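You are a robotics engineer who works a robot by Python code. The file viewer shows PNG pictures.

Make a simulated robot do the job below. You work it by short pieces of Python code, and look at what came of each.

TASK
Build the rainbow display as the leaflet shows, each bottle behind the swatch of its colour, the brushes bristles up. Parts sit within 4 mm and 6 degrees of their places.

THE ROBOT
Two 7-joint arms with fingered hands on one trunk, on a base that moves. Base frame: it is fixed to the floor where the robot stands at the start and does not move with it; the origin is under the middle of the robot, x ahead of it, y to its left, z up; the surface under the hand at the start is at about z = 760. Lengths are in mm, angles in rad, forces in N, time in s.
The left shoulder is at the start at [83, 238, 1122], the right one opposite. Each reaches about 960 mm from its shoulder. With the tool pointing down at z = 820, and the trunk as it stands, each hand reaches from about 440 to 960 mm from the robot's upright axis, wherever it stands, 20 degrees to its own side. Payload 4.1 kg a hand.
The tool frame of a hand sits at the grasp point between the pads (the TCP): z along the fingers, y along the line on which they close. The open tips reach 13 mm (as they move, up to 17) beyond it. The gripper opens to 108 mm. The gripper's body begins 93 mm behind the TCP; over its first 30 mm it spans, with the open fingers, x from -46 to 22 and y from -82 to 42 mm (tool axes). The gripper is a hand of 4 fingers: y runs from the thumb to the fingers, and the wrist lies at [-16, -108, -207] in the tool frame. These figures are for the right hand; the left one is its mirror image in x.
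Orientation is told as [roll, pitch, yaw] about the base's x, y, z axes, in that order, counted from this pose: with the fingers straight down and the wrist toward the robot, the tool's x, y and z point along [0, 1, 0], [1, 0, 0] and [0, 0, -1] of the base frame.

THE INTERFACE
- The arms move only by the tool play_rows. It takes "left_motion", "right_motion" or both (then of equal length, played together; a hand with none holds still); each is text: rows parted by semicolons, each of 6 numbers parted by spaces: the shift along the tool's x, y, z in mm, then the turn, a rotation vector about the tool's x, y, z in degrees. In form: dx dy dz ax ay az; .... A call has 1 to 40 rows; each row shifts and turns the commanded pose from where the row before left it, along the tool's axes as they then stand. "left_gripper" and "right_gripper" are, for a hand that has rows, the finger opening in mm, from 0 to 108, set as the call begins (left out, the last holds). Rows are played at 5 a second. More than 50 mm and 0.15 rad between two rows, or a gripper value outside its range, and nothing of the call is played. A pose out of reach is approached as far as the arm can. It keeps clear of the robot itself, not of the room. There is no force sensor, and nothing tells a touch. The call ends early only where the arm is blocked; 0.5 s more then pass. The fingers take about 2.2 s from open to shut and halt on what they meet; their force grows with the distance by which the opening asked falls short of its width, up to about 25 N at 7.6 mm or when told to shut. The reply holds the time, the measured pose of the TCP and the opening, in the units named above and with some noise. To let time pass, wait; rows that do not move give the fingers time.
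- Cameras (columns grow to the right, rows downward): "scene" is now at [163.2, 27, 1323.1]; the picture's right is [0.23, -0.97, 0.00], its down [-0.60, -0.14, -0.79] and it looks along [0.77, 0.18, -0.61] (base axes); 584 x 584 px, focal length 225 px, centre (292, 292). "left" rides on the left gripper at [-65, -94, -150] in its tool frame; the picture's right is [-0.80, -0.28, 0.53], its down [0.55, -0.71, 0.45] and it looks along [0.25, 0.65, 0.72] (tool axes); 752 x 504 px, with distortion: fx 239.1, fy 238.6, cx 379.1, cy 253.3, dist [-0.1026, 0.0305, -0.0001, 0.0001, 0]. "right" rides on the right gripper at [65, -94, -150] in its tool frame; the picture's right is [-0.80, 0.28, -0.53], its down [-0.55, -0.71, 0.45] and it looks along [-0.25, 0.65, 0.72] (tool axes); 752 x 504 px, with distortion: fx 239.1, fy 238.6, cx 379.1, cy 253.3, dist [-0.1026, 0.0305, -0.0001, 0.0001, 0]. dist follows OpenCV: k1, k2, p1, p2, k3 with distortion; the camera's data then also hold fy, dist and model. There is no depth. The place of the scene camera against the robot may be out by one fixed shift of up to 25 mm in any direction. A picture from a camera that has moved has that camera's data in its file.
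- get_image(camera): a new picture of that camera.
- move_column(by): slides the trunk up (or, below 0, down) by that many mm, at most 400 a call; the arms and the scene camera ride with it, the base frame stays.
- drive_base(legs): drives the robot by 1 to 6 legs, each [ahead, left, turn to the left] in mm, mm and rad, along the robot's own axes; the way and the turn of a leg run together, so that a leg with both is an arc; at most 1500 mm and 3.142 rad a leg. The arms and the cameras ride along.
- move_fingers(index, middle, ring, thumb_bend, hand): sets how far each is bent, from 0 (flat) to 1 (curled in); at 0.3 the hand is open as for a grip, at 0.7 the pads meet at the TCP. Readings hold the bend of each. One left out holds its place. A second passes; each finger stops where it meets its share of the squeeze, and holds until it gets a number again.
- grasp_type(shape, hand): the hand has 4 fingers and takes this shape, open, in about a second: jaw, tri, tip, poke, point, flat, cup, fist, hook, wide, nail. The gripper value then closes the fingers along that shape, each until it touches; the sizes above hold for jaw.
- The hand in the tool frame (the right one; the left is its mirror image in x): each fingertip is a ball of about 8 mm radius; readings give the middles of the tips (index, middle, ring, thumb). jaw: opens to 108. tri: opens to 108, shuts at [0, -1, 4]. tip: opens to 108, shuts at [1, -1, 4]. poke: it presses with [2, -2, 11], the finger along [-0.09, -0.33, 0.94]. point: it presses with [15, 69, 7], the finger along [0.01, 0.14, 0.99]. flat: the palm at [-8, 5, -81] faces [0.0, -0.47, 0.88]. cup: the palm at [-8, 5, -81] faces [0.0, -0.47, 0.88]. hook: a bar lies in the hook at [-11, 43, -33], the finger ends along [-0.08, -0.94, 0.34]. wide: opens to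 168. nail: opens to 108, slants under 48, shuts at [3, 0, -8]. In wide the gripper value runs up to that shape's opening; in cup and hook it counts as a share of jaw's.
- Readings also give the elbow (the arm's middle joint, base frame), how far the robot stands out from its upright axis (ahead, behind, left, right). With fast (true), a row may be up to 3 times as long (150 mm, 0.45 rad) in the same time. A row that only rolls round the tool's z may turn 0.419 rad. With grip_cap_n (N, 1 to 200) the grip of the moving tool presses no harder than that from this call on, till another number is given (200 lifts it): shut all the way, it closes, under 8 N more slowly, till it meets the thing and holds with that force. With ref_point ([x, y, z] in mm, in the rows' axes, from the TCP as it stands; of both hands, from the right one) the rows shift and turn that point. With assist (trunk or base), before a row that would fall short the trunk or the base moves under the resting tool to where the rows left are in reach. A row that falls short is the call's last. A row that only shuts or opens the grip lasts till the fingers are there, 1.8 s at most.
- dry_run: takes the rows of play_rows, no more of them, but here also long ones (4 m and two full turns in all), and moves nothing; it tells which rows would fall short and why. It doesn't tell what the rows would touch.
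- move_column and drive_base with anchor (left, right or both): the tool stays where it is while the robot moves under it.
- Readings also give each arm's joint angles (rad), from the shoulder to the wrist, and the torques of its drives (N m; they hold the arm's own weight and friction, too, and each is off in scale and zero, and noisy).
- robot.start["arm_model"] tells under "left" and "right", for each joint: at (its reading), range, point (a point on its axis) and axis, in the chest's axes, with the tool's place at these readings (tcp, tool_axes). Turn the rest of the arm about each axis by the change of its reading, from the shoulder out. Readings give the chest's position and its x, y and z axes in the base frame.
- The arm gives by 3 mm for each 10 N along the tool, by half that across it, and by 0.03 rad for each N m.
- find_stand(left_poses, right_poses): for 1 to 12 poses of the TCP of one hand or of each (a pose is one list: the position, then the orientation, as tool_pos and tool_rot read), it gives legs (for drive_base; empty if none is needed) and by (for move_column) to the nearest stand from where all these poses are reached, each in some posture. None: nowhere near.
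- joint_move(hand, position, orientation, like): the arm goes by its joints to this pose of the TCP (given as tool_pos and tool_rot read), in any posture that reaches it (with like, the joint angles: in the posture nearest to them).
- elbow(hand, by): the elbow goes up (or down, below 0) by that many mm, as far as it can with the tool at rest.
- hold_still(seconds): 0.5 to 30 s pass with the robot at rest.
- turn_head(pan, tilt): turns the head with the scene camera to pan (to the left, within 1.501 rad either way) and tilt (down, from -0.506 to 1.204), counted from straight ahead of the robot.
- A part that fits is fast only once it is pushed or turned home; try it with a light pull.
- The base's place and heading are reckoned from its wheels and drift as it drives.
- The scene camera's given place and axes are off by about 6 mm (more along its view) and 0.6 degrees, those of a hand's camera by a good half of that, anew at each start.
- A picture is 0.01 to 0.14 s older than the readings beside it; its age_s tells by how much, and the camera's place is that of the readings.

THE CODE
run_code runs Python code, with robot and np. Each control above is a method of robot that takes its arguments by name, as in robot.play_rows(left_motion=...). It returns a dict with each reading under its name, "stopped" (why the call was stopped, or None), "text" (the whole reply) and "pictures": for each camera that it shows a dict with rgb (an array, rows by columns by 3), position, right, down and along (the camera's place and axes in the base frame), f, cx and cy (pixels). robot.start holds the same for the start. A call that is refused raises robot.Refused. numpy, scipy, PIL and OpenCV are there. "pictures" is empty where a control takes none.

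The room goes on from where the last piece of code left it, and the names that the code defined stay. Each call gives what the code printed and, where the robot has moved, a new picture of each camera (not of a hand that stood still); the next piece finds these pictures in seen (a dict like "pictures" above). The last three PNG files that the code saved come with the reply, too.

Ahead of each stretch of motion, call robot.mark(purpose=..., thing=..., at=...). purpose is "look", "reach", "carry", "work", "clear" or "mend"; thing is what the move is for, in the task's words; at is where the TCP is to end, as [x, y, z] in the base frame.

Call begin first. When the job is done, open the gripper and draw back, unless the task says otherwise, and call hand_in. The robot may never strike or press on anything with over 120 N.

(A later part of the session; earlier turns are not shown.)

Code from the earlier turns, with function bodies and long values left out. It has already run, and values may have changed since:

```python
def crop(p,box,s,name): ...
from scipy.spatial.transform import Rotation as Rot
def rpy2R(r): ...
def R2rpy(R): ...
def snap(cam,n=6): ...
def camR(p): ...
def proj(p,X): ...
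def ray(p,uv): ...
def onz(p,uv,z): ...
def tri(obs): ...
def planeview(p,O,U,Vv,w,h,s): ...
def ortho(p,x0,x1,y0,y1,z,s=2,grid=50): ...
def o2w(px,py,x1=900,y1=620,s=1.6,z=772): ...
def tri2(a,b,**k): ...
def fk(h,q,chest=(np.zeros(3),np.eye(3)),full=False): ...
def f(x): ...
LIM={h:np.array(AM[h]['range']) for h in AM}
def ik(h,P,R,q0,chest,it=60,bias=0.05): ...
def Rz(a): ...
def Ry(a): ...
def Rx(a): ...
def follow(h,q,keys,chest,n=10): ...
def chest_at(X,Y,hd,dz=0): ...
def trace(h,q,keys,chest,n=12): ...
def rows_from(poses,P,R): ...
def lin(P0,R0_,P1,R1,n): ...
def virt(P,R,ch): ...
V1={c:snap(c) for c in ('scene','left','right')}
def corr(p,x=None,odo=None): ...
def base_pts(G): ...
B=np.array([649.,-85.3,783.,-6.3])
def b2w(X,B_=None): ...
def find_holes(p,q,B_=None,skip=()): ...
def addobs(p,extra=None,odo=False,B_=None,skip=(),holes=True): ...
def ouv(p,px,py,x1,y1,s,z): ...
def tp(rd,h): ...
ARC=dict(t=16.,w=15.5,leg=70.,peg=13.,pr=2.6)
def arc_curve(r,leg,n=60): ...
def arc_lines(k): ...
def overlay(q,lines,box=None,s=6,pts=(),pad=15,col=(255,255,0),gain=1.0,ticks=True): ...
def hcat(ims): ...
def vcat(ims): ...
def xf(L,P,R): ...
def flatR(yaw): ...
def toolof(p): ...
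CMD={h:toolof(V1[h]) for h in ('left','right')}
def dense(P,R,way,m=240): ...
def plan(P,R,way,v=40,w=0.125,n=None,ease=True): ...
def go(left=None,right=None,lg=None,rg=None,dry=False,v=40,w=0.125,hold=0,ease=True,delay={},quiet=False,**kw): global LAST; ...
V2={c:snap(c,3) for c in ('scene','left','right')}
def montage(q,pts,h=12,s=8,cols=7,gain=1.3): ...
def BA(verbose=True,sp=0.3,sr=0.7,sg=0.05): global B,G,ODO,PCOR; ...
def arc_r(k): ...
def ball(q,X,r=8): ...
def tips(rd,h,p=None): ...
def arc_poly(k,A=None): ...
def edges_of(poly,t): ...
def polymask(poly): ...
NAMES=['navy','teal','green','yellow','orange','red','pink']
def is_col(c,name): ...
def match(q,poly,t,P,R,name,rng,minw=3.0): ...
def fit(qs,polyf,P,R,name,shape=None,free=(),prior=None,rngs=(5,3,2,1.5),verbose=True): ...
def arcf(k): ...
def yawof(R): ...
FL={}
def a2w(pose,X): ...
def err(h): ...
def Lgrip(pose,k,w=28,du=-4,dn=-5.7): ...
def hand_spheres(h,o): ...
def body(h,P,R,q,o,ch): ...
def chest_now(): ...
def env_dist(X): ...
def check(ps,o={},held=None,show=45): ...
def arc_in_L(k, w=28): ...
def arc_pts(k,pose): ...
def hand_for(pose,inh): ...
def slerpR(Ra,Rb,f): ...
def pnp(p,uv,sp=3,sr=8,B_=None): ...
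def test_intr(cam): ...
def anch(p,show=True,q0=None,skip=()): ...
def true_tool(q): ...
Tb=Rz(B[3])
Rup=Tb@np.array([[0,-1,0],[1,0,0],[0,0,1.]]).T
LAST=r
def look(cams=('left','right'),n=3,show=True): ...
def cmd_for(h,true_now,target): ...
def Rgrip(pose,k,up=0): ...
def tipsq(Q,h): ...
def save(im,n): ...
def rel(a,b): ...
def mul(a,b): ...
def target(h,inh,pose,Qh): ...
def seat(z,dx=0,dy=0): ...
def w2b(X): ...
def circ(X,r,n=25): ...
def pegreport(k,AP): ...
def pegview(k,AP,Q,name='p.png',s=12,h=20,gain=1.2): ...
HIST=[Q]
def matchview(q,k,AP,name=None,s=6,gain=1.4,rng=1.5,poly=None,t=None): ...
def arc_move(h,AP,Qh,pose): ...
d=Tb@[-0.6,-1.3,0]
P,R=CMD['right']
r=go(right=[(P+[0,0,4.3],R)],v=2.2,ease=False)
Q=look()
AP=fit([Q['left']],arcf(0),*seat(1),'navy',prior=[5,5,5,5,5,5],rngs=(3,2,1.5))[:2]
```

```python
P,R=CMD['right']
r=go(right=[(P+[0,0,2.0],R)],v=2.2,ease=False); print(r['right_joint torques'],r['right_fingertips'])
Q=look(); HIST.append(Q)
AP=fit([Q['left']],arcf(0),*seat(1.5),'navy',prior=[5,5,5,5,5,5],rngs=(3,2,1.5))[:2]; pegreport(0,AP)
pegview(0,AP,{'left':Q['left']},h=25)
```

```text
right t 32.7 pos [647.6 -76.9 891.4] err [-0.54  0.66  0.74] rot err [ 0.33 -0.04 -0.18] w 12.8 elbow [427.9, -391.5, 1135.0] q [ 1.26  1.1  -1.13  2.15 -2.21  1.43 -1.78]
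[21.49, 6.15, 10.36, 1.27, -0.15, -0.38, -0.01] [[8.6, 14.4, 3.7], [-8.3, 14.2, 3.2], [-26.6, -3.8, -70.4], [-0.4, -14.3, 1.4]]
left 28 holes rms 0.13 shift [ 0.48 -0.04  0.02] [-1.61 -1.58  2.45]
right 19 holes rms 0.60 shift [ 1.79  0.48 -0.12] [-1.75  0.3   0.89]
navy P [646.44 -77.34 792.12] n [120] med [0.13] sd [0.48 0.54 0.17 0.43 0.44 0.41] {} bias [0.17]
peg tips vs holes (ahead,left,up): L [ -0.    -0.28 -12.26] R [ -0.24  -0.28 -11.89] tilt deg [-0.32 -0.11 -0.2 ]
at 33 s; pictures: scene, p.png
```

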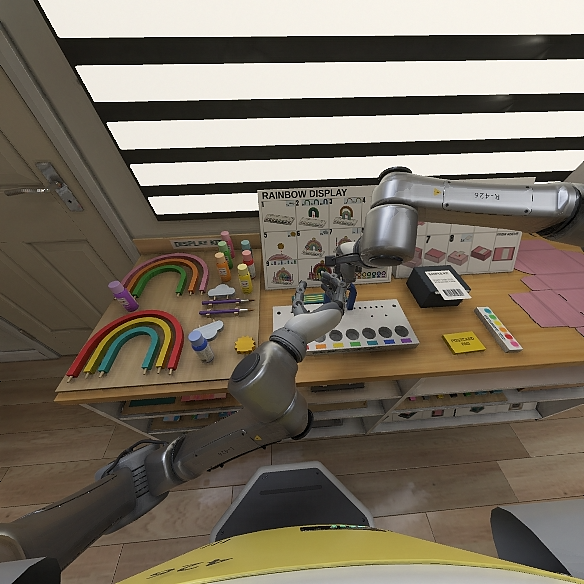

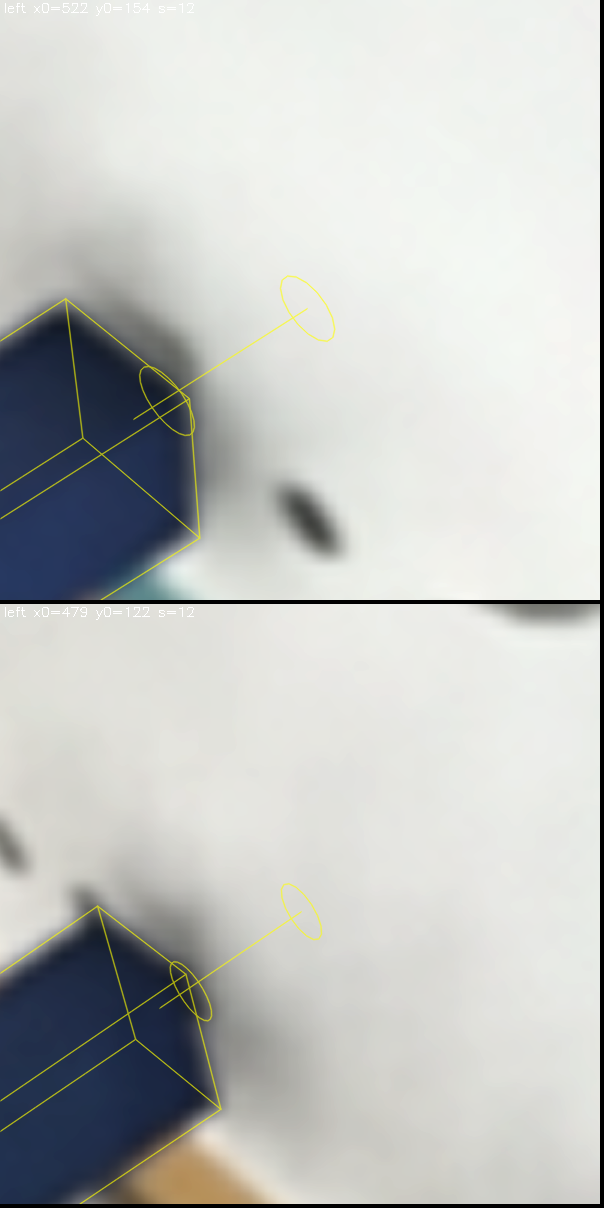

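```python
P,R=CMD['right']
r=go(right=[(P+[0,0,-10.0],R)],v=3,ease=False,hold=1); print(r['right_joint torques'],r['right_fingertips'])
Q=look(); HIST.append(Q)
AP=fit([Q['left']],arcf(0),*seat(.5),'navy',prior=[5,5,5,5,5,5],rngs=(3,2,1.5))[:2]; pegreport(0,AP)
P,R=CMD['right']
r=go(right=[(P+[0,0,9.0],R)],v=3,ease=False); print(r['right_joint torques'],r['right_fingertips'])
Q=look(); HIST.append(Q)
AP=fit([Q['left']],arcf(0),*seat(1),'navy',prior=[5,5,5,5,5,5],rngs=(3,2,1.5))[:2]; pegreport(0,AP)
```

```text
right t 34.2 pos [645.4 -77.1 888.4] err [-2.74  0.46  7.74] rot err [ 0.34 -0.45 -0.06] w 13.4 elbow [426.7, -390.1, 1135.9] q [ 1.25  1.1  -1.13  2.15 -2.23  1.42 -1.78]
[14.12, 4.57, 4.79, 1.99, 1.0, -0.28, 0.09] [[8.6, 14.4, 3.7], [-9.8, 12.6, 3.5], [-26.6, -3.8, -70.4], [-0.4, -14.3, 1.4]]
left 29 holes rms 0.12 shift [ 0.47 -0.05 -0.02] [-1.66 -1.53  2.44]
right 16 holes rms 0.07 shift [1.43 1.27 0.35] [-1.26 -0.35  1.06]
navy P [646.48 -77.49 789.71] n [116] med [0.1] sd [0.47 0.54 0.2  0.35 0.4  0.42] {} bias [0.14]
peg tips vs holes (ahead,left,up): L [  0.64  -0.36 -14.52] R [ -0.75  -0.35 -14.45] tilt deg [-0.07 -0.13 -1.18]
right t 35.3 pos [646.7 -77.9 890.4] err [-1.44 -0.34  0.74] rot err [ 0.39 -0.05 -0.12] w 12.6 elbow [428.6, -389.1, 1136.6] q [ 1.26  1.1  -1.13  2.15 -2.21  1.43 -1.78]
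[22.17, 6.96, 10.95, 1.79, -0.03, -0.31, -0.08] [[8.6, 14.4, 3.7], [-9.5, 13.4, 4.5], [-26.6, -3.8, -70.4], [-0.4, -14.3, 1.4]]
left 28 holes rms 0.11 shift [ 0.51 -0.08 -0.02] [-1.65 -1.55  2.4 ]
right 16 holes rms 0.06 shift [ 1.21 -0.71 -0.55] [-1.84  0.56  1.09]
navy P [646.12 -76.91 791.36] n [122] med [0.13] sd [0.47 0.53 0.19 0.4  0.42 0.42] {} bias [0.16]
peg tips vs holes (ahead,left,up): L [  0.14   0.23 -12.74] R [ -1.21   0.24 -12.93] tilt deg [ 0.16  0.06 -1.14]
at 35 s; pictures: scene
```

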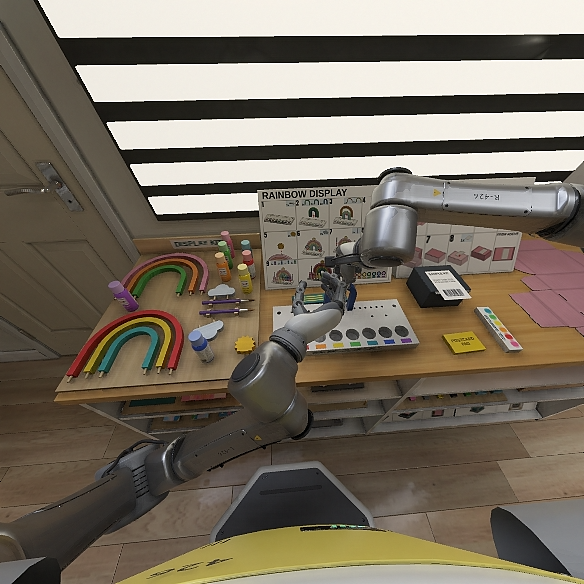

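```python
P,R=CMD['right']
r=go(right=[(P+[0,0,-3.2],R)],v=3.3,ease=False)
robot.mark(purpose="clear",thing="navy arc",at=(P+[0,0,40]).tolist())
r=go(right=[],rg=32); print(r['right_fingertips'])
Q=look(('left',)); AP=fit([Q['left']],arcf(0),*seat(.5),'navy',prior=[5,5,5,5,5,5],rngs=(3,2,1.5))[:2]; pegreport(0,AP)
NARC=1
def Lframe(k,phi,w=None):
    # left tool frame in arc coordinates for a radial pinch: on the leg at height w, or phi degrees up the bow
    r=arc_r(k); a=np.radians(phi); rad=np.array([np.cos(a),0,np.sin(a)]); tan=np.array([-np.sin(a),0,np.cos(a)])
    p=np.array([r,0,w]) if w is not None else np.array([0,0,ARC['leg']])+r*rad
    return p+[0,-6.3,0],np.array([tan,rad,[0,1,0]]).T
def inv(a): return -a[1].T@a[0],a[1].T
GR={1:(0,48),2:(20,None),3:(10,None),4:(35,None),5:(35,None),6:(35,None)}
def HOpose(k):
    Lf=Lframe(k,*GR[k]); return b2w([-32,90+Lf[0][0],115]),Rup
qs=[corr(V1['left']),corr(V2['left']),corr(V1['right'])]
for k in range(1,7):
    P=FL[k][0].copy(); P[2]=780.5
    P,R,A=fit(qs[:2],arcf(k),P,flatR(-6.6),NAMES[k],prior=[10,10,2,.02,.02,5],rngs=(3,2,1.5)); FL[k]=(P,flatR(yawof(R)))
def toPick(k,h=65):
    G_=mul(FL[k],Lframe(k,*GR[k])); pre=G_[0]+[0,0,h]-4*G_[1][:,1]; P,R=CMD['left']
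    return [(P+(pre-P)*.22+[25,0,45],slerpR(R,G_[1],.27)),(P+(pre-P)*.62+[55,0,85],slerpR(R,G_[1],.72)),(pre+[0,0,45],slerpR(R,G_[1],.97)),(pre,G_[1])]
def toWait(k):
    P,R=CMD['right']; W=Rgrip(HOpose(k),k,50); return [(P+[0,0,35],R),((P+W[0])/2+[0,0,50],W[1]),W]
ps=go(left=toPick(1),right=toWait(1),dry=True); check(ps,{'right':32,'left':30})
```

```text
right t 36.0 pos [647.8 -77.3 888.8] err [-0.34  0.26  2.34] rot err [ 0.38 -0.11 -0.12] w 12.8 elbow [431.3, -388.1, 1135.8] q [ 1.25  1.1  -1.13  2.15 -2.22  1.42 -1.78]
right t 37.5 pos [646.3 -77.9 886.9] err [-1.84 -0.34  0.44] rot err [ 0.38 -0.11 -0.06] w 31.8 elbow [429.4, -389.6, 1135.7] q [ 1.25  1.1  -1.13  2.15 -2.22  1.42 -1.78]
[[8.9, 24.0, 4.1], [-8.9, 23.7, 3.5], [-26.4, -6.8, -61.2], [-1.6, -24.6, 2.4]]
left 28 holes rms 0.11 shift [ 0.49 -0.04 -0.04] [-1.61 -1.58  2.42]
navy P [646.32 -77.27 789.71] n [119] med [0.09] sd [0.44 0.5  0.18 0.35 0.39 0.39] {} bias [0.16]
peg tips vs holes (ahead,left,up): L [  0.42  -0.15 -14.5 ] R [ -0.88  -0.14 -14.47] tilt deg [-0.03 -0.2  -1.09]
teal P [575.57 477.35 779.03] n [81, 54] med [0.11, 0.15] sd [0.15 0.11 0.21 0.05 0.06 0.26] {} bias [-0.13 -0.29]
green P [820.23 454.27 778.84] n [102, 123] med [0.13, 0.14] sd [0.17 0.1  0.19 0.05 0.05 0.22] {} bias [-0.23 -0.3 ]
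yellow P [575.61 477.22 779.32] n [92, 99] med [0.11, 0.16] sd [0.1  0.08 0.16 0.05 0.06 0.16] {} bias [-0.18 -0.3 ]
orange P [823.06 448.02 779.06] n [112, 122] med [0.12, 0.17] sd [0.15 0.08 0.16 0.05 0.05 0.15] {} bias [-0.3  -0.22]
red P [570.37 481.33 778.96] n [92, 82] med [0.13, 0.09] sd [0.09 0.09 0.16 0.05 0.05 0.17] {} bias [-0.04 -0.2 ]
pink P [820.77 445.34 784.36] n [90, 9] med [0.07, 0.38] sd [0.78 0.29 0.92 0.05 0.05 0.56] {} bias [0.68 0.  ]
17 rows: every row is in reach
clear(mm,row,part): {'left-table': (36, 6, 32), 'right-rainbow': (6, 0, 15), 'hands': (22, 0, 1224)} {'left': (0.02, 'joint', 4, 'row', 3), 'right': (0.35, 'joint', 6, 'row', 14)} {'left': [0.27, 0.88, 0.09, 2.15, 1.68, -1.79, -0.77], 'right': [1.75, 0.83, -1.13, 1.97, -1.84, 1.65, -1.65]}
at 38 s; pictures: scene, right
```

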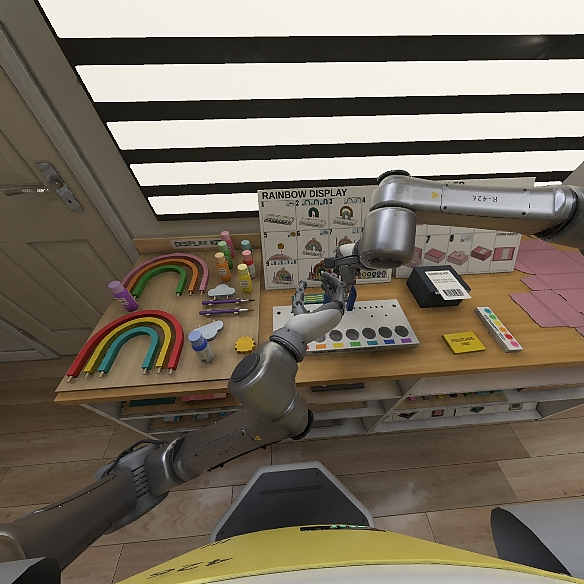

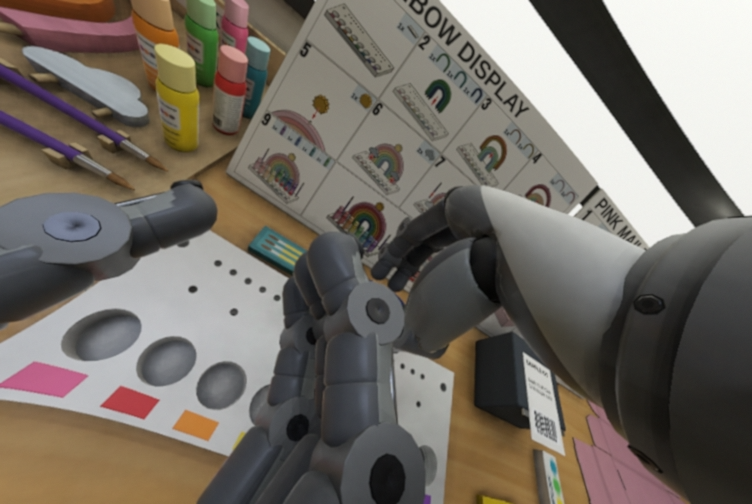

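```python
FL[6]=(np.array([822.3,445.5,779.]),flatR(-6.55))
for k in FL: FL[k][0][2]=779.
def Lframe(k,phi,w=None):
    r=arc_r(k); a=np.radians(phi); rad=np.array([np.cos(a),0,np.sin(a)]); tan=np.array([-np.sin(a),0,np.cos(a)])
    p=np.array([r,0,w]) if w is not None else np.array([0,0,ARC['leg']])+r*rad
    return p+[0,-7.5,0],np.array([tan,rad,[0,1,0]]).T
WR={'left':np.array([16,-108,-207.]),'right':np.array([-16,-108,-207.])}
def shoulder(h):
    c,C=chest_now(); return c+C@np.array([79,237 if h=='left' else -237,4.])
def swing(h,A,Bp,fs=(.25,.5,.75),up=0,out=0,lead=1.0):
    # waypoints that carry the wrist round the shoulder
    s=shoulder(h); a=A[0]+A[1]@WR[h]-s; b=Bp[0]+Bp[1]@WR[h]-s; o=[]
    for f in fs:
        d=a/np.linalg.norm(a)*(1-f)+b/np.linalg.norm(b)*f; d/=np.linalg.norm(d); bump=4*f*(1-f)
        W=s+d*(np.linalg.norm(a)*(1-f)+np.linalg.norm(b)*f+out*bump)+[0,0,up*bump]; R=slerpR(A[1],Bp[1],f**lead); o.append((W-R@WR[h],R))
    return o+[Bp]
def toPick(k,h=60,**kw):
    G_=mul(FL[k],Lframe(k,*GR[k])); pre=G_[0]+[0,0,h]-4*G_[1][:,1]
    return swing('left',CMD['left'],(pre+[0,0,45],G_[1]),**kw)+[(pre,G_[1])]
wR=toWait(1); ps=go(right=wR,dry=True); check(ps,{'right':32})
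for kw in (dict(up=40,out=20),dict(up=60,out=30)):
    w_=toPick(1,**kw); print([p.round(0).tolist() for p,_ in w_]); ps=go(left=w_,dry=True); check(ps,{'left':70})
```

```text
9 rows: every row is in reach
clear(mm,row,part): {'right-rainbow': (7, 0, 15), 'hands': (24, 3, 1016)} {'right': (0.31, 'joint', 6, 'row', 7)} {'right': [1.72, 0.81, -1.09, 1.97, -1.86, 1.69, -1.66]}
[[680.0, 57.0, 895.0], [726.0, 164.0, 868.0], [703.0, 305.0, 874.0], [618.0, 426.0, 892.0], [618.0, 426.0, 846.0]]
17 rows: every row is in reach
clear(mm,row,part): {'left-blue': (19, 4, 29), 'left-yellow': (32, 8, 10), 'left-table': (40, 3, 31), 'left-rainbow': (35, 2, 1), 'hands': (9, 0, 1119)} {'left': (0.23, 'joint', 4, 'row', 7)} {'left': [0.34, 1.3, -0.29, 2.14, 1.88, -1.3, -0.86]}
[[685.0, 53.0, 907.0], [735.0, 162.0, 885.0], [710.0, 305.0, 887.0], [618.0, 426.0, 892.0], [618.0, 426.0, 846.0]]
18 rows: every row is in reach
clear(mm,row,part): {'left-blue': (23, 4, 29), 'left-yellow': (29, 8, 10), 'left-table': (38, 3, 31), 'left-rainbow': (39, 2, 1), 'hands': (8, 0, 1119)} {'left': (0.25, 'joint', 4, 'row', 8)} {'left': [0.32, 1.26, -0.24, 2.14, 1.85, -1.35, -0.85]}
at 38 s; pictures: scene
```

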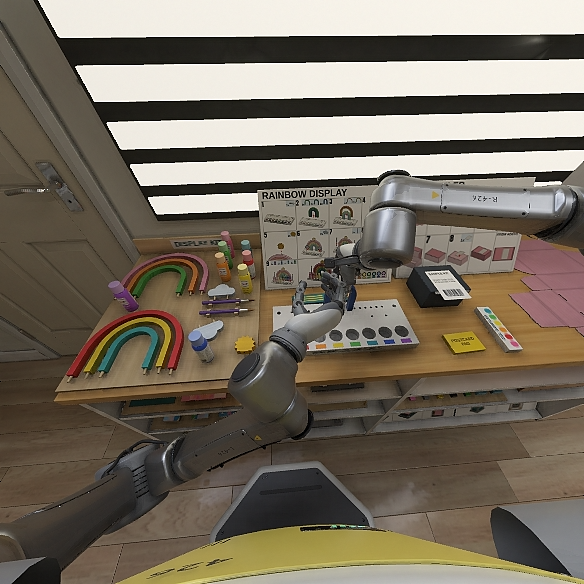

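```python
import io,contextlib,time
def mkps(left=None,right=None,v=40,w=0.125,delay={}):
    way={h:x for h,x in (('left',left),('right',right)) if x is not None}
    n=max(len(plan(*CMD[h],way[h],v,w))+delay.get(h,0) for h in way)
    return {h:[CMD[h]]*delay.get(h,0)+plan(*CMD[h],way[h],v,w,n-delay.get(h,0)) for h in way}
def check(ps,o={},held=None,show=45,pr=True,skip0=0):
    ch=chest_now(); qq={h:np.array(LAST[h+'_joint angles']) for h in CMD}; n=len(next(iter(ps.values()))); best={}; mm={}
    def upd(k,v,i,j):
        if i>=skip0 and (k not in best or v<best[k][0]): best[k]=(round(float(v)),i,int(j))
    for i in range(n):
        bd={}
        for h in CMD:
            P,R=ps[h][i] if h in ps else CMD[h]
            if h in ps:
                qq[h],ep,er=ik(h,P,R,qq[h],ch,25,0.01); m=np.minimum(qq[h]-LIM[h][:,0],LIM[h][:,1]-qq[h])
                if h not in mm or m.min()<mm[h][0]: mm[h]=(round(m.min(),2),'j',m.argmin()+1,'row',i)
            X,r=body(h,P,R,qq[h],o.get(h,max(LAST[h+'_width'],12)),ch); bd[h]=(X,r)
            if h in ps:
                for k,d in env_dist(X).items(): upd(h+'-'+k,(d-r).min(),i,(d-r).argmin())
        if held:
            h=held[0]; P,R=ps[h][i] if h in ps else CMD[h]; Y=held[1]@R.T+P
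            for k,d in env_dist(Y).items(): upd('held-'+k,d.min(),i,d.argmin())
            X,r=bd['left' if h=='right' else 'right']; D=np.linalg.norm(X[:,None]-Y[None],axis=2).min(1)-r; upd('held-hand',D.min(),i,D.argmin())
        D=np.linalg.norm(bd['left'][0][:,None]-bd['right'][0][None],axis=2)-bd['left'][1][:,None]-bd['right'][1][None]; a,b=np.unravel_index(D.argmin(),D.shape); upd('hands',D.min(),i,a*100+b)
    if pr: print(n,'clear:',{k:v for k,v in best.items() if v[0]<show},mm,{h:qq[h].round(2).tolist() for h in ps})
    return best,mm
for kw in (dict(up=100,out=10),dict(up=130,out=20),dict(up=130,out=20,lead=1.3),dict(up=100,out=10,lead=1.4),dict(up=160,out=20,lead=1.2)):
    w_=toPick(1,**kw); print(kw,[p.round(0).tolist() for p,_ in w_]); check(mkps(left=w_),{'left':50},skip0=1)
```

```text
{'up': 100, 'out': 10} [[674.0, 60.0, 943.0], [717.0, 166.0, 932.0], [696.0, 304.0, 920.0], [618.0, 426.0, 892.0], [618.0, 426.0, 846.0]]
17 clear: {'left-blue': (33, 4, 30), 'left-table': (31, 4, 32), 'hands': (11, 2, 2024)} {'left': (0.15, 'j', 4, 'row', 5)} {'left': [0.27, 1.1, -0.09, 2.14, 1.78, -1.53, -0.81]}
{'up': 130, 'out': 20} [[680.0, 57.0, 962.0], [726.0, 164.0, 958.0], [703.0, 305.0, 941.0], [618.0, 426.0, 892.0], [618.0, 426.0, 846.0]]
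18 clear: {'left-blue': (31, 4, 30), 'left-table': (24, 4, 32), 'hands': (-1, 2, 2024)} {'left': (0.16, 'j', 4, 'row', 4)} {'left': [0.26, 1.04, -0.04, 2.14, 1.75, -1.6, -0.8]}
{'up': 130, 'out': 20, 'lead': 1.3} [[690.0, 56.0, 988.0], [748.0, 161.0, 980.0], [722.0, 302.0, 949.0], [618.0, 426.0, 892.0], [618.0, 426.0, 846.0]]
18 clear: {'left-blue': (30, 3, 30), 'left-table': (23, 3, 32), 'hands': (-7, 1, 1424)} {'left': (0.18, 'j', 4, 'row', 4)} {'left': [0.28, 1.13, -0.11, 2.14, 1.79, -1.5, -0.82]}
{'up': 100, 'out': 10, 'lead': 1.4} [[687.0, 59.0, 976.0], [744.0, 163.0, 961.0], [720.0, 301.0, 930.0], [618.0, 426.0, 892.0], [618.0, 426.0, 846.0]]
17 clear: {'left-blue': (31, 3, 30), 'left-table': (30, 3, 32), 'hands': (-2, 1, 1424)} {'left': (0.17, 'j', 4, 'row', 6)} {'left': [0.31, 1.23, -0.21, 2.14, 1.84, -1.38, -0.84]}
{'up': 160, 'out': 20, 'lead': 1.2} [[688.0, 56.0, 1003.0], [741.0, 162.0, 1003.0], [716.0, 303.0, 968.0], [618.0, 426.0, 892.0], [618.0, 426.0, 846.0]]
18 clear: {'left-blue': (25, 3, 31), 'left-table': (19, 3, 32), 'hands': (-12, 1, 1424)} {'left': (0.16, 'j', 4, 'row', 4)} {'left': [0.26, 1.02, -0.02, 2.14, 1.74, -1.62, -0.79]}
at 38 s; pictures: none, as the robot has not moved
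```

```python
P,R=CMD['right']
r=go(right=[(P+[0,0,85],R)],v=30)
robot.mark(purpose="reach",thing="teal arc",at=mul(FL[1],Lframe(1,*GR[1]))[0].tolist())
LAST=robot.grasp_type(shape='tri',hand='left')
wL=toPick(1,up=75,out=5); W=Rgrip(HOpose(1),1,50); wR=[((CMD['right'][0]+W[0])/2+[0,0,25],W[1]),W]
ps=go(left=wL,right=wR,dry=True,delay={'right':7}); b,_=check(ps,{'left':50,'right':32},skip0=1)
if min(v[0] for v in b.values())>15:
    r=go(left=wL,right=wR,lg=25,delay={'right':7}); print(r['left_fingertips'])
```

```text
right t 38.9 pos [646.3 -78.2 973.6] err [-1.84 -0.64  2.14] rot err [ 0.38 -0.11 -0.06] w 31.3 elbow [421.2, -390.5, 1184.5] q [ 1.38  1.15 -1.05  2.13 -2.03  1.49 -1.86]
17 rows: every row is in reach
17 clear: {'left-blue': (36, 4, 30), 'left-table': (39, 4, 32), 'hands': (44, 1, 1116)} {'left': (0.16, 'j', 4, 'row', 5), 'right': (0.35, 'j', 6, 'row', 15)} {'left': [0.29, 1.17, -0.15, 2.14, 1.81, -1.45, -0.83], 'right': [1.75, 0.83, -1.13, 1.97, -1.84, 1.65, -1.65]}
left t 44.4 pos [617.3 427.4 848. ] err [-0.42  1.64  1.5 ] rot err [-0.07 -0.11  0.07] w 25.0 elbow [357.3, 697.1, 958.8] q [ 0.26  1.09 -0.06  2.17  1.77 -1.54 -0.79]
right t 44.4 pos [ 629.8   66.1 1071.5] err [-1.27  0.3   1.8 ] rot err [-0.22  0.08 -0.28] w 31.3 elbow [509.7, -269.1, 1242.0] q [ 1.69  0.8  -1.02  1.98 -1.87  1.75 -1.66]
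[[-8.1, 19.2, 4.3], [9.3, 19.8, 4.1], [27.0, -7.0, -58.9], [0.7, -20.9, 3.0]]
at 44 s; pictures: scene, right, left
```

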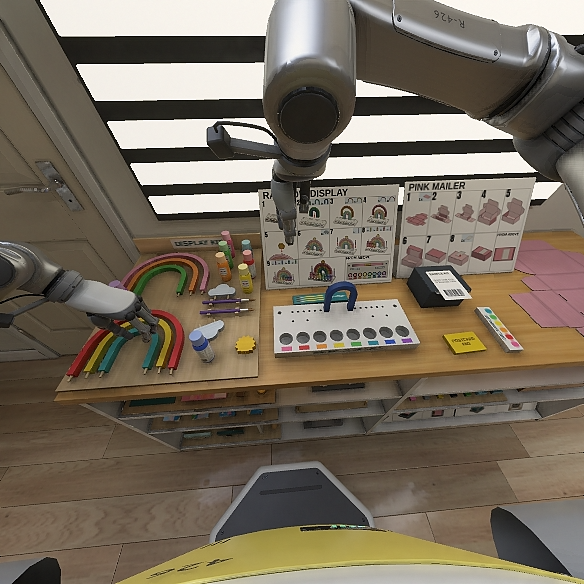

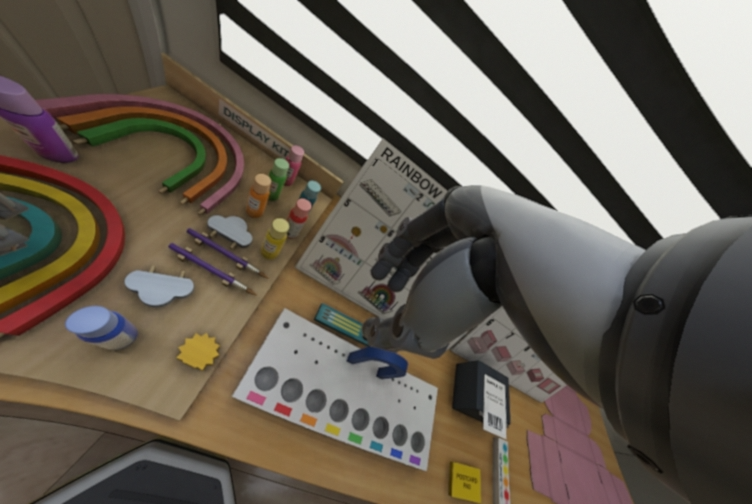

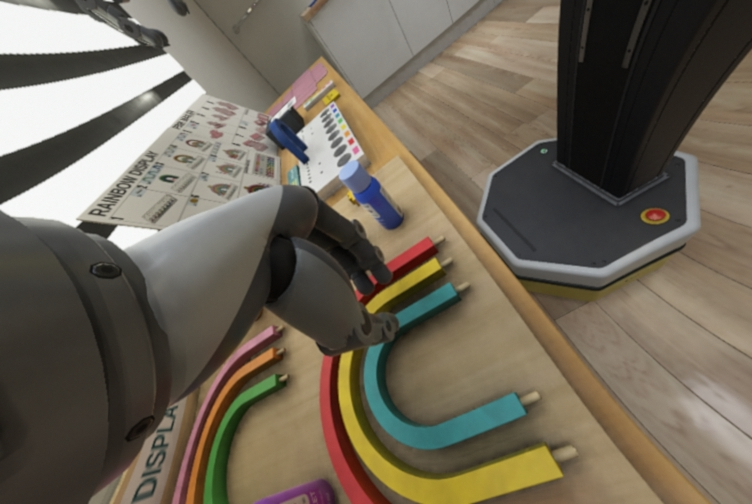

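```python
def locate_flat(ks,show=True):
    q=corr(snap('left',3)); out={}
    for k in ks:
        P,R,A=fit([q],arcf(k),*FL[k],NAMES[k],prior=[10,10,3,.3,.3,5],rngs=(6,4,3,2,1.5)); out[k]=(P,flatR(yawof(R))); print('    moved',P-FL[k][0],yawof(R))
    if show: save(overlay(q,sum([xf(arc_lines(k),*out[k]) for k in ks],[]),box=(300,200,620,504),s=4,gain=1.4),'a.png')
    return q,out
qL,F=locate_flat([1,3,5])
```

```text
teal P [573.58 475.42 778.56] n [108] med [0.1] sd [0.24 0.1  0.44 0.48 0.55 0.2 ] {} bias [-0.22]
    moved [-1.99 -1.93 -0.44] -6.775885396185122
yellow P [573.95 475.43 778.84] n [152] med [0.17] sd [0.23 0.1  0.33 0.42 0.3  0.18] {} bias [-0.26]
    moved [-1.65 -1.79 -0.16] -6.961521538181714
red P [568.68 480.02 778.86] n [51] med [0.07] sd [1.1  1.12 0.92 0.76 0.63 0.86] {} bias [-0.16]
    moved [-1.69 -1.31 -0.14] -6.838895764697302
at 44 s; pictures: a.png
```

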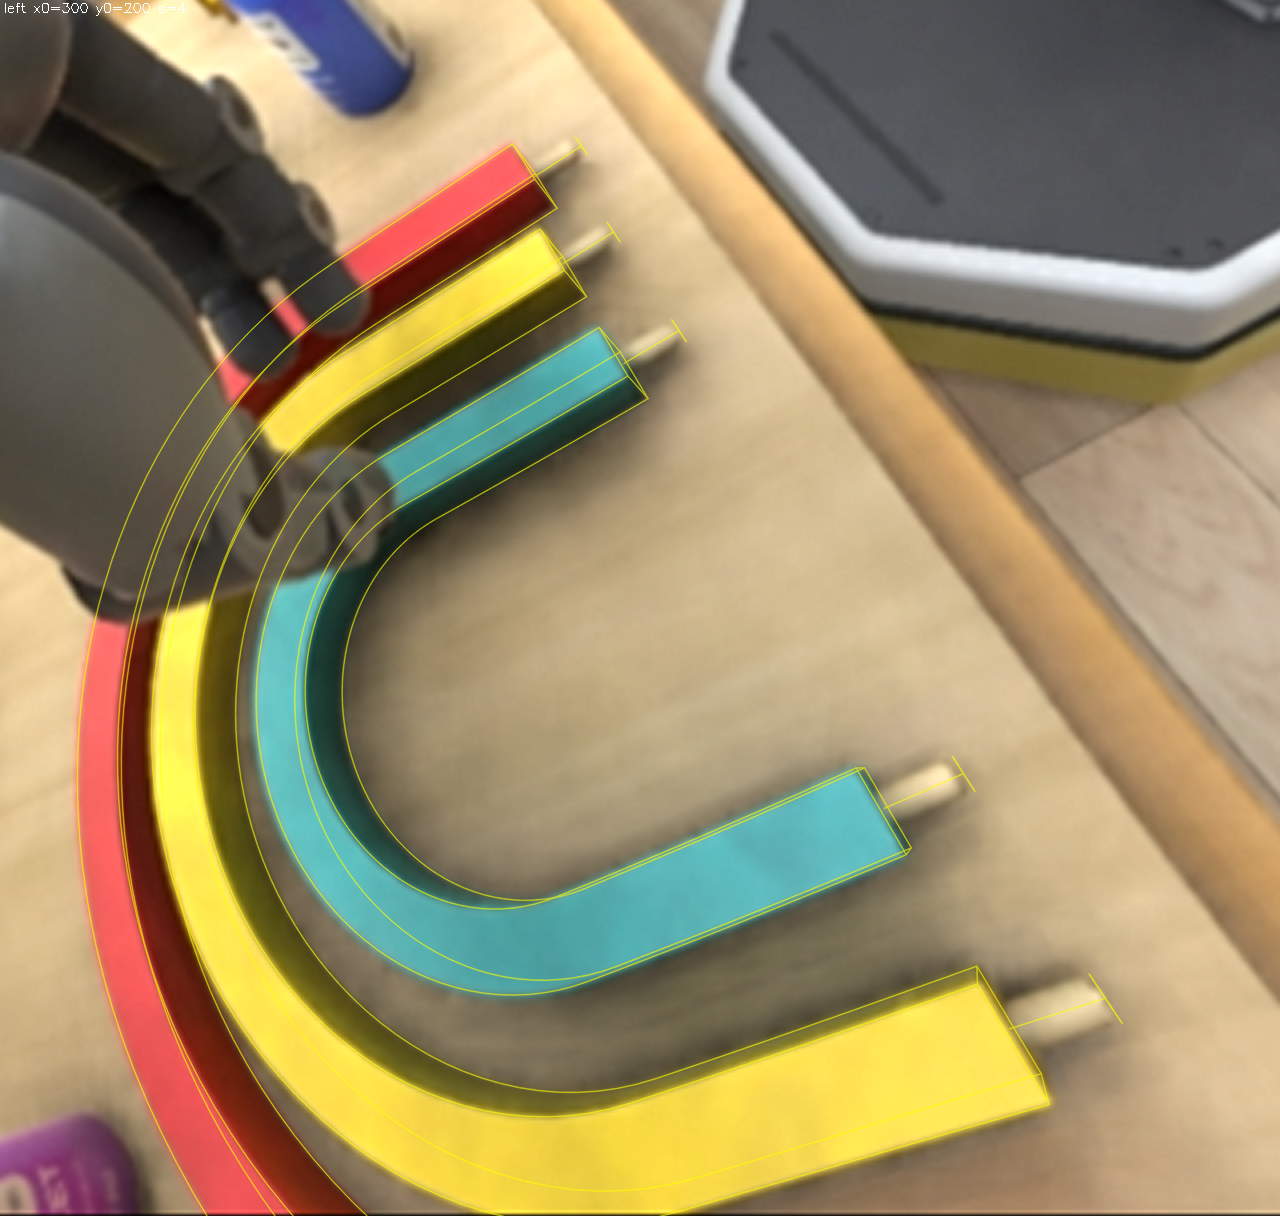

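```python
def pick(k,qL,pose,off=-3.3,inw=1.5):
    G_=mul(pose,Lframe(k,*GR[k])); TL_=true_tool(qL); y=G_[1][:,1]
    way=[cmd_for('left',TL_,(G_[0]+off*y+[0,0,22],G_[1])),cmd_for('left',TL_,(G_[0]+off*y+[0,0,6],G_[1])),cmd_for('left',TL_,(G_[0]+(off-inw)*y,G_[1]))]
    r=go(left=way,v=14); print(r['left_fingertips'],r['left_joint torques'])
    print('tips in arc',((np.array(r['left_fingertips'])@tp(r,'left')[1].T+tp(r,'left')[0]-pose[0])@pose[1]).round(1).tolist())
    return r
r=pick(1,qL,F[1])
r=go(left=[],lg=0); print(r['left_fingertips'],r['left_joint torques'])
def inhandL(k,guess=None,name='a.png',cams=('left',)):
    qs=[corr(snap(c,3)) for c in cams]; TL_=true_tool(qs[0]); g=inv(Lframe(k,*GR[k])) if guess is None else guess
    P,R,A=fit(qs,arcf(k),*mul(TL_,g),NAMES[k],prior=[5,5,5,5,5,5],rngs=(8,6,4,3,2,1.5)); o=rel(TL_,(P,R))
    Lf=inv(o); print('TCP in arc',Lf[0],'turn',np.degrees(Rot.from_matrix(o[1]@Lframe(k,*GR[k])[1]).as_rotvec()))
    save(hcat([matchview(q,k,(P,R),s=4) for q in qs]),name); return o
INL=inhandL(1)
```

```text
left t 46.2 pos [618.7 423.6 789.8] err [ 0.41 -1.84  5.04] rot err [-0.53 -0.49  0.11] w 25.3 elbow [343.1, 687.3, 929.4] q [ 0.2   1.02 -0.12  2.12  1.66 -1.5  -0.88]
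[[-9.3, 19.8, 4.5], [10.1, 16.0, 2.4], [27.0, -7.0, -58.9], [0.7, -20.9, 3.0]] [9.02, 12.78, 5.22, 2.92, -0.32, 0.04, -0.02]
tips in arc [[66.0, -6.8, 41.7], [62.1, -9.0, 61.1], [38.6, -70.3, 77.5], [25.3, -8.1, 51.6]]
left t 47.3 pos [618.5 422.4 787.9] err [ 0.21 -3.04  3.14] rot err [-0.39 -0.28  0.11] w 15.4 elbow [345.5, 686.4, 927.4] q [ 0.2   1.02 -0.13  2.12  1.66 -1.5  -0.87]
[[-9.2, 12.5, 4.7], [9.9, 12.8, 2.0], [26.1, -6.8, -61.1], [0.1, -14.5, 2.3]] [10.13, 13.48, 6.36, 3.2, -0.35, 0.03, 0.02]
teal P [577.19 481.44 776.97] n [100] med [0.17] sd [0.19 0.09 0.36 0.55 0.33 0.21] {} bias [-0.47]
TCP in arc [51.47 -9.98 47.26] turn [-0.3  -0.48  1.42]
at 47 s; pictures: scene, left, a.png
```

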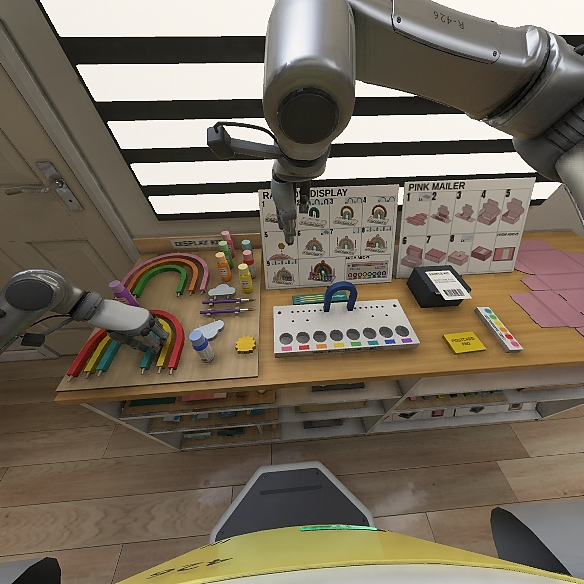

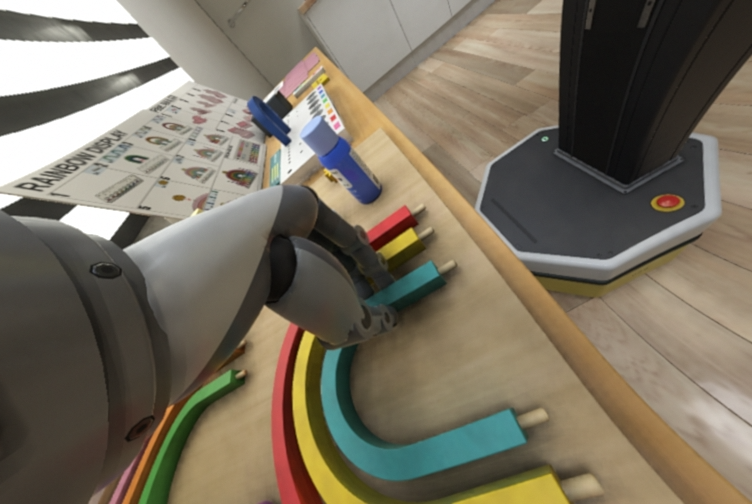

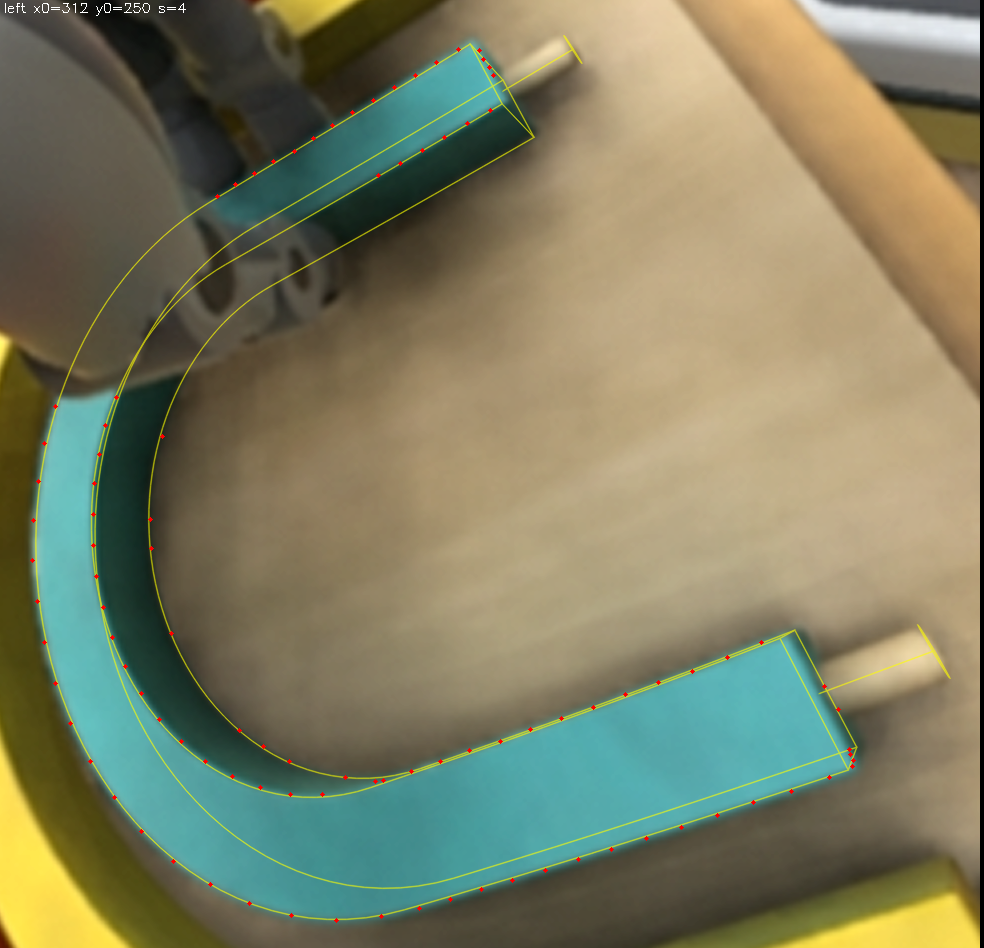

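```python
robot.mark(purpose="carry",thing="teal arc",at=mul(HOpose(1),Lframe(1,*GR[1]))[0].tolist())
P,R=CMD['left']
r=go(left=[(P+[0,0,15],R),(P+[8,-4,60],R)],v=22); print(r['left_fingertips'],r['left_joint torques'])
INL=inhandL(1,INL)
def toHO(k,inh,**kw):
    return swing('left',CMD['left'],hand_for(HOpose(k),inh),**kw)
for kw in (dict(up=80,out=10),dict(up=100,out=10,lead=.8),dict(up=120,out=0,lead=1.)):
    w_=toHO(1,INL,**kw); print(kw,[p.round(0).tolist() for p,_ in w_]); check(mkps(left=w_),held=('left',arc_pts(1,INL)))
```

```text
left t 48.8 pos [625.6 420.9 845.6] err [-0.69 -0.54  0.84] rot err [-0.02 -0.04  0.17] w 11.6 elbow [367.2, 691.6, 957.4] q [ 0.29  1.08 -0.09  2.15  1.76 -1.55 -0.78]
[[-9.8, 12.2, 3.7], [9.0, 13.2, 1.2], [26.8, -4.5, -70.7], [-0.3, -13.2, 1.5]] [12.8, 14.15, 9.19, 2.82, -0.12, 0.58, -0.01]
teal P [583.89 477.16 839.71] n [92] med [0.16] sd [0.16 0.08 0.46 0.54 0.37 0.19] {} bias [-0.11]
TCP in arc [50.26 -9.39 48.61] turn [ 0.6  -1.65  1.66]
{'up': 80, 'out': 10} [[699.0, 300.0, 870.0], [722.0, 168.0, 893.0], [686.0, 66.0, 925.0], [616.0, 17.0, 953.0]]
16 clear: {'left-blue': (32, 10, 30), 'left-yellow': (39, 6, 10), 'left-table': (38, 9, 32), 'held-yellow': (32, 6, 265), 'held-hand': (39, 15, 15)} {'left': (0.19, 'j', 4, 'row', 7)} {'left': [0.3, 0.2, -1.05, 2.23, -0.61, -0.84, -0.76]}
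{'up': 100, 'out': 10, 'lead': 0.8} [[724.0, 296.0, 895.0], [739.0, 166.0, 931.0], [692.0, 65.0, 953.0], [616.0, 17.0, 953.0]]
16 clear: {'left-blue': (29, 10, 30), 'left-table': (30, 10, 32), 'held-hand': (37, 13, 0), 'hands': (28, 10, 2015)} {'left': (0.19, 'j', 4, 'row', 10)} {'left': [0.29, 0.19, -1.05, 2.23, -0.61, -0.84, -0.77]}
{'up': 120, 'out': 0, 'lead': 1.0} [[692.0, 299.0, 902.0], [712.0, 170.0, 937.0], [680.0, 69.0, 958.0], [616.0, 17.0, 953.0]]
16 clear: {'left-blue': (35, 10, 30), 'left-table': (26, 11, 32), 'held-hand': (34, 13, 0), 'hands': (17, 10, 2015)} {'left': (0.12, 'j', 4, 'row', 8)} {'left': [0.36, 0.26, -1.1, 2.22, -0.65, -0.88, -0.64]}
at 49 s; pictures: scene, left, a.png
```

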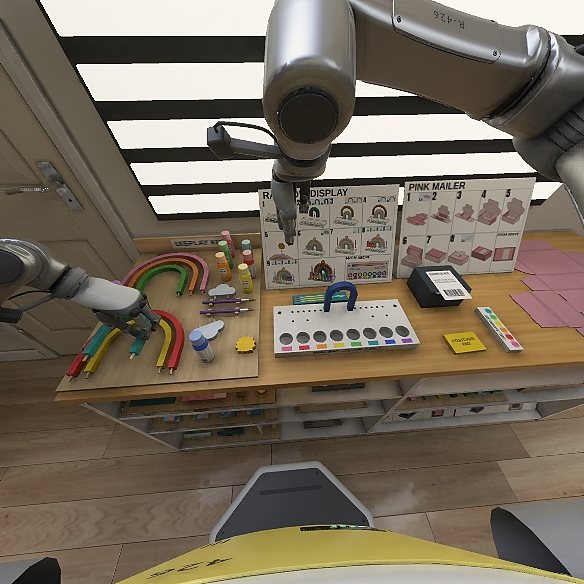

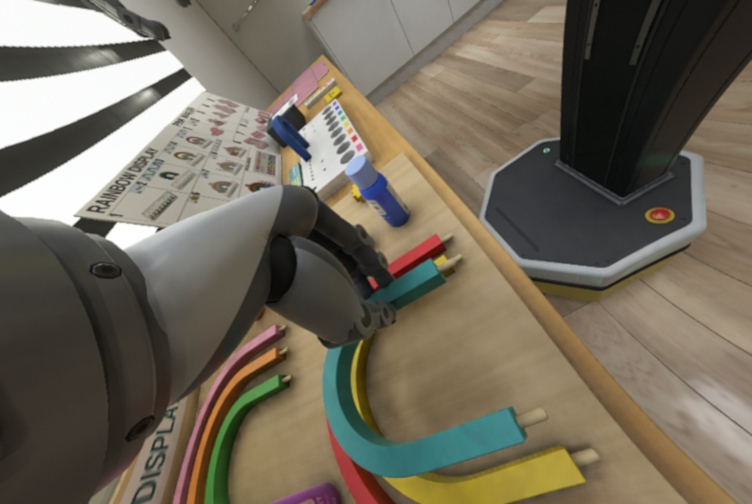

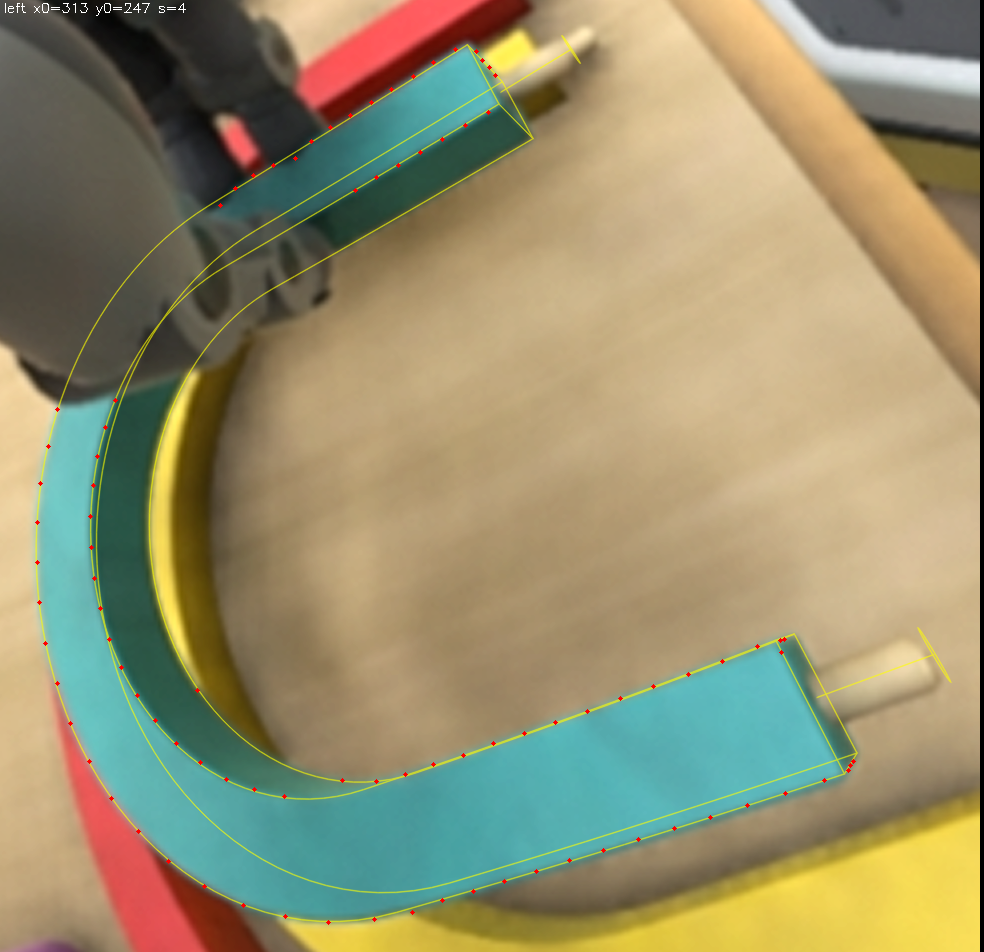

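```python
w_=toHO(1,INL,up=90,out=10,lead=.9)
ps=go(left=w_,dry=True); b,_=check(ps,held=('left',arc_pts(1,INL)))
r=go(left=w_); print(r['left_fingertips'])
def both(k,guess,name='a.png',rngs=(8,6,4,3,2,1.5),s=4,cams=('left','right')):
    global Q
    Q=look(cams); HIST.append(Q); g=guess(Q) if callable(guess) else guess
    AP=fit(list(Q.values()),arcf(k),*g,NAMES[k],prior=[5,5,5,5,5,5],rngs=rngs)[:2]
    print('   at',w2b(AP[0]),'tilt',np.degrees(Rz(B[3]).T@Rot.from_matrix(AP[1]@Rup.T).as_rotvec()))
    if name: save(hcat([matchview(q,k,AP,s=s) for q in Q.values()]),name)
    return AP
AP=both(1,lambda Q: mul(true_tool(Q['left']),INL))
print('TCP in arc',rel(AP,true_tool(Q['left']))[0])
```

```text
16 rows: every row is in reach
16 clear: {'left-blue': (29, 10, 30), 'left-table': (33, 10, 32), 'held-yellow': (39, 7, 256), 'held-hand': (38, 14, 0), 'hands': (37, 10, 2015)} {'left': (0.19, 'j', 4, 'row', 9)} {'left': [0.29, 0.2, -1.05, 2.23, -0.61, -0.84, -0.76]}
left t 53.2 pos [614.4  15.7 953.8] err [-1.52 -1.27  0.99] rot err [-0.08 -0.06 -0.23] w 11.5 elbow [349.6, 404.7, 761.5] q [ 0.29  0.21 -1.06  2.23 -0.63 -0.84 -0.74]
[[-9.7, 11.1, 5.1], [11.0, 11.0, 1.6], [26.8, -4.5, -70.7], [0.2, -12.8, 2.6]]
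left 21 holes rms 0.09 shift [-0.03  0.69 -0.73] [-3.63 -0.31  0.01]
right 18 holes rms 0.06 shift [-0.34  0.99 -0.52] [0.55 0.61 0.5 ]
teal P [632.35  63.98 903.35] n [76, 79] med [0.23, 0.15] sd [0.19 0.08 0.11 0.19 0.2  0.26] {} bias [-0.14  0.12]
   at [-30.52 138.54 114.16] tilt [-1.5  -1.74 -0.86]
TCP in arc [51.17 -9.57 48.43]
at 53 s; pictures: scene, left, a.png
```

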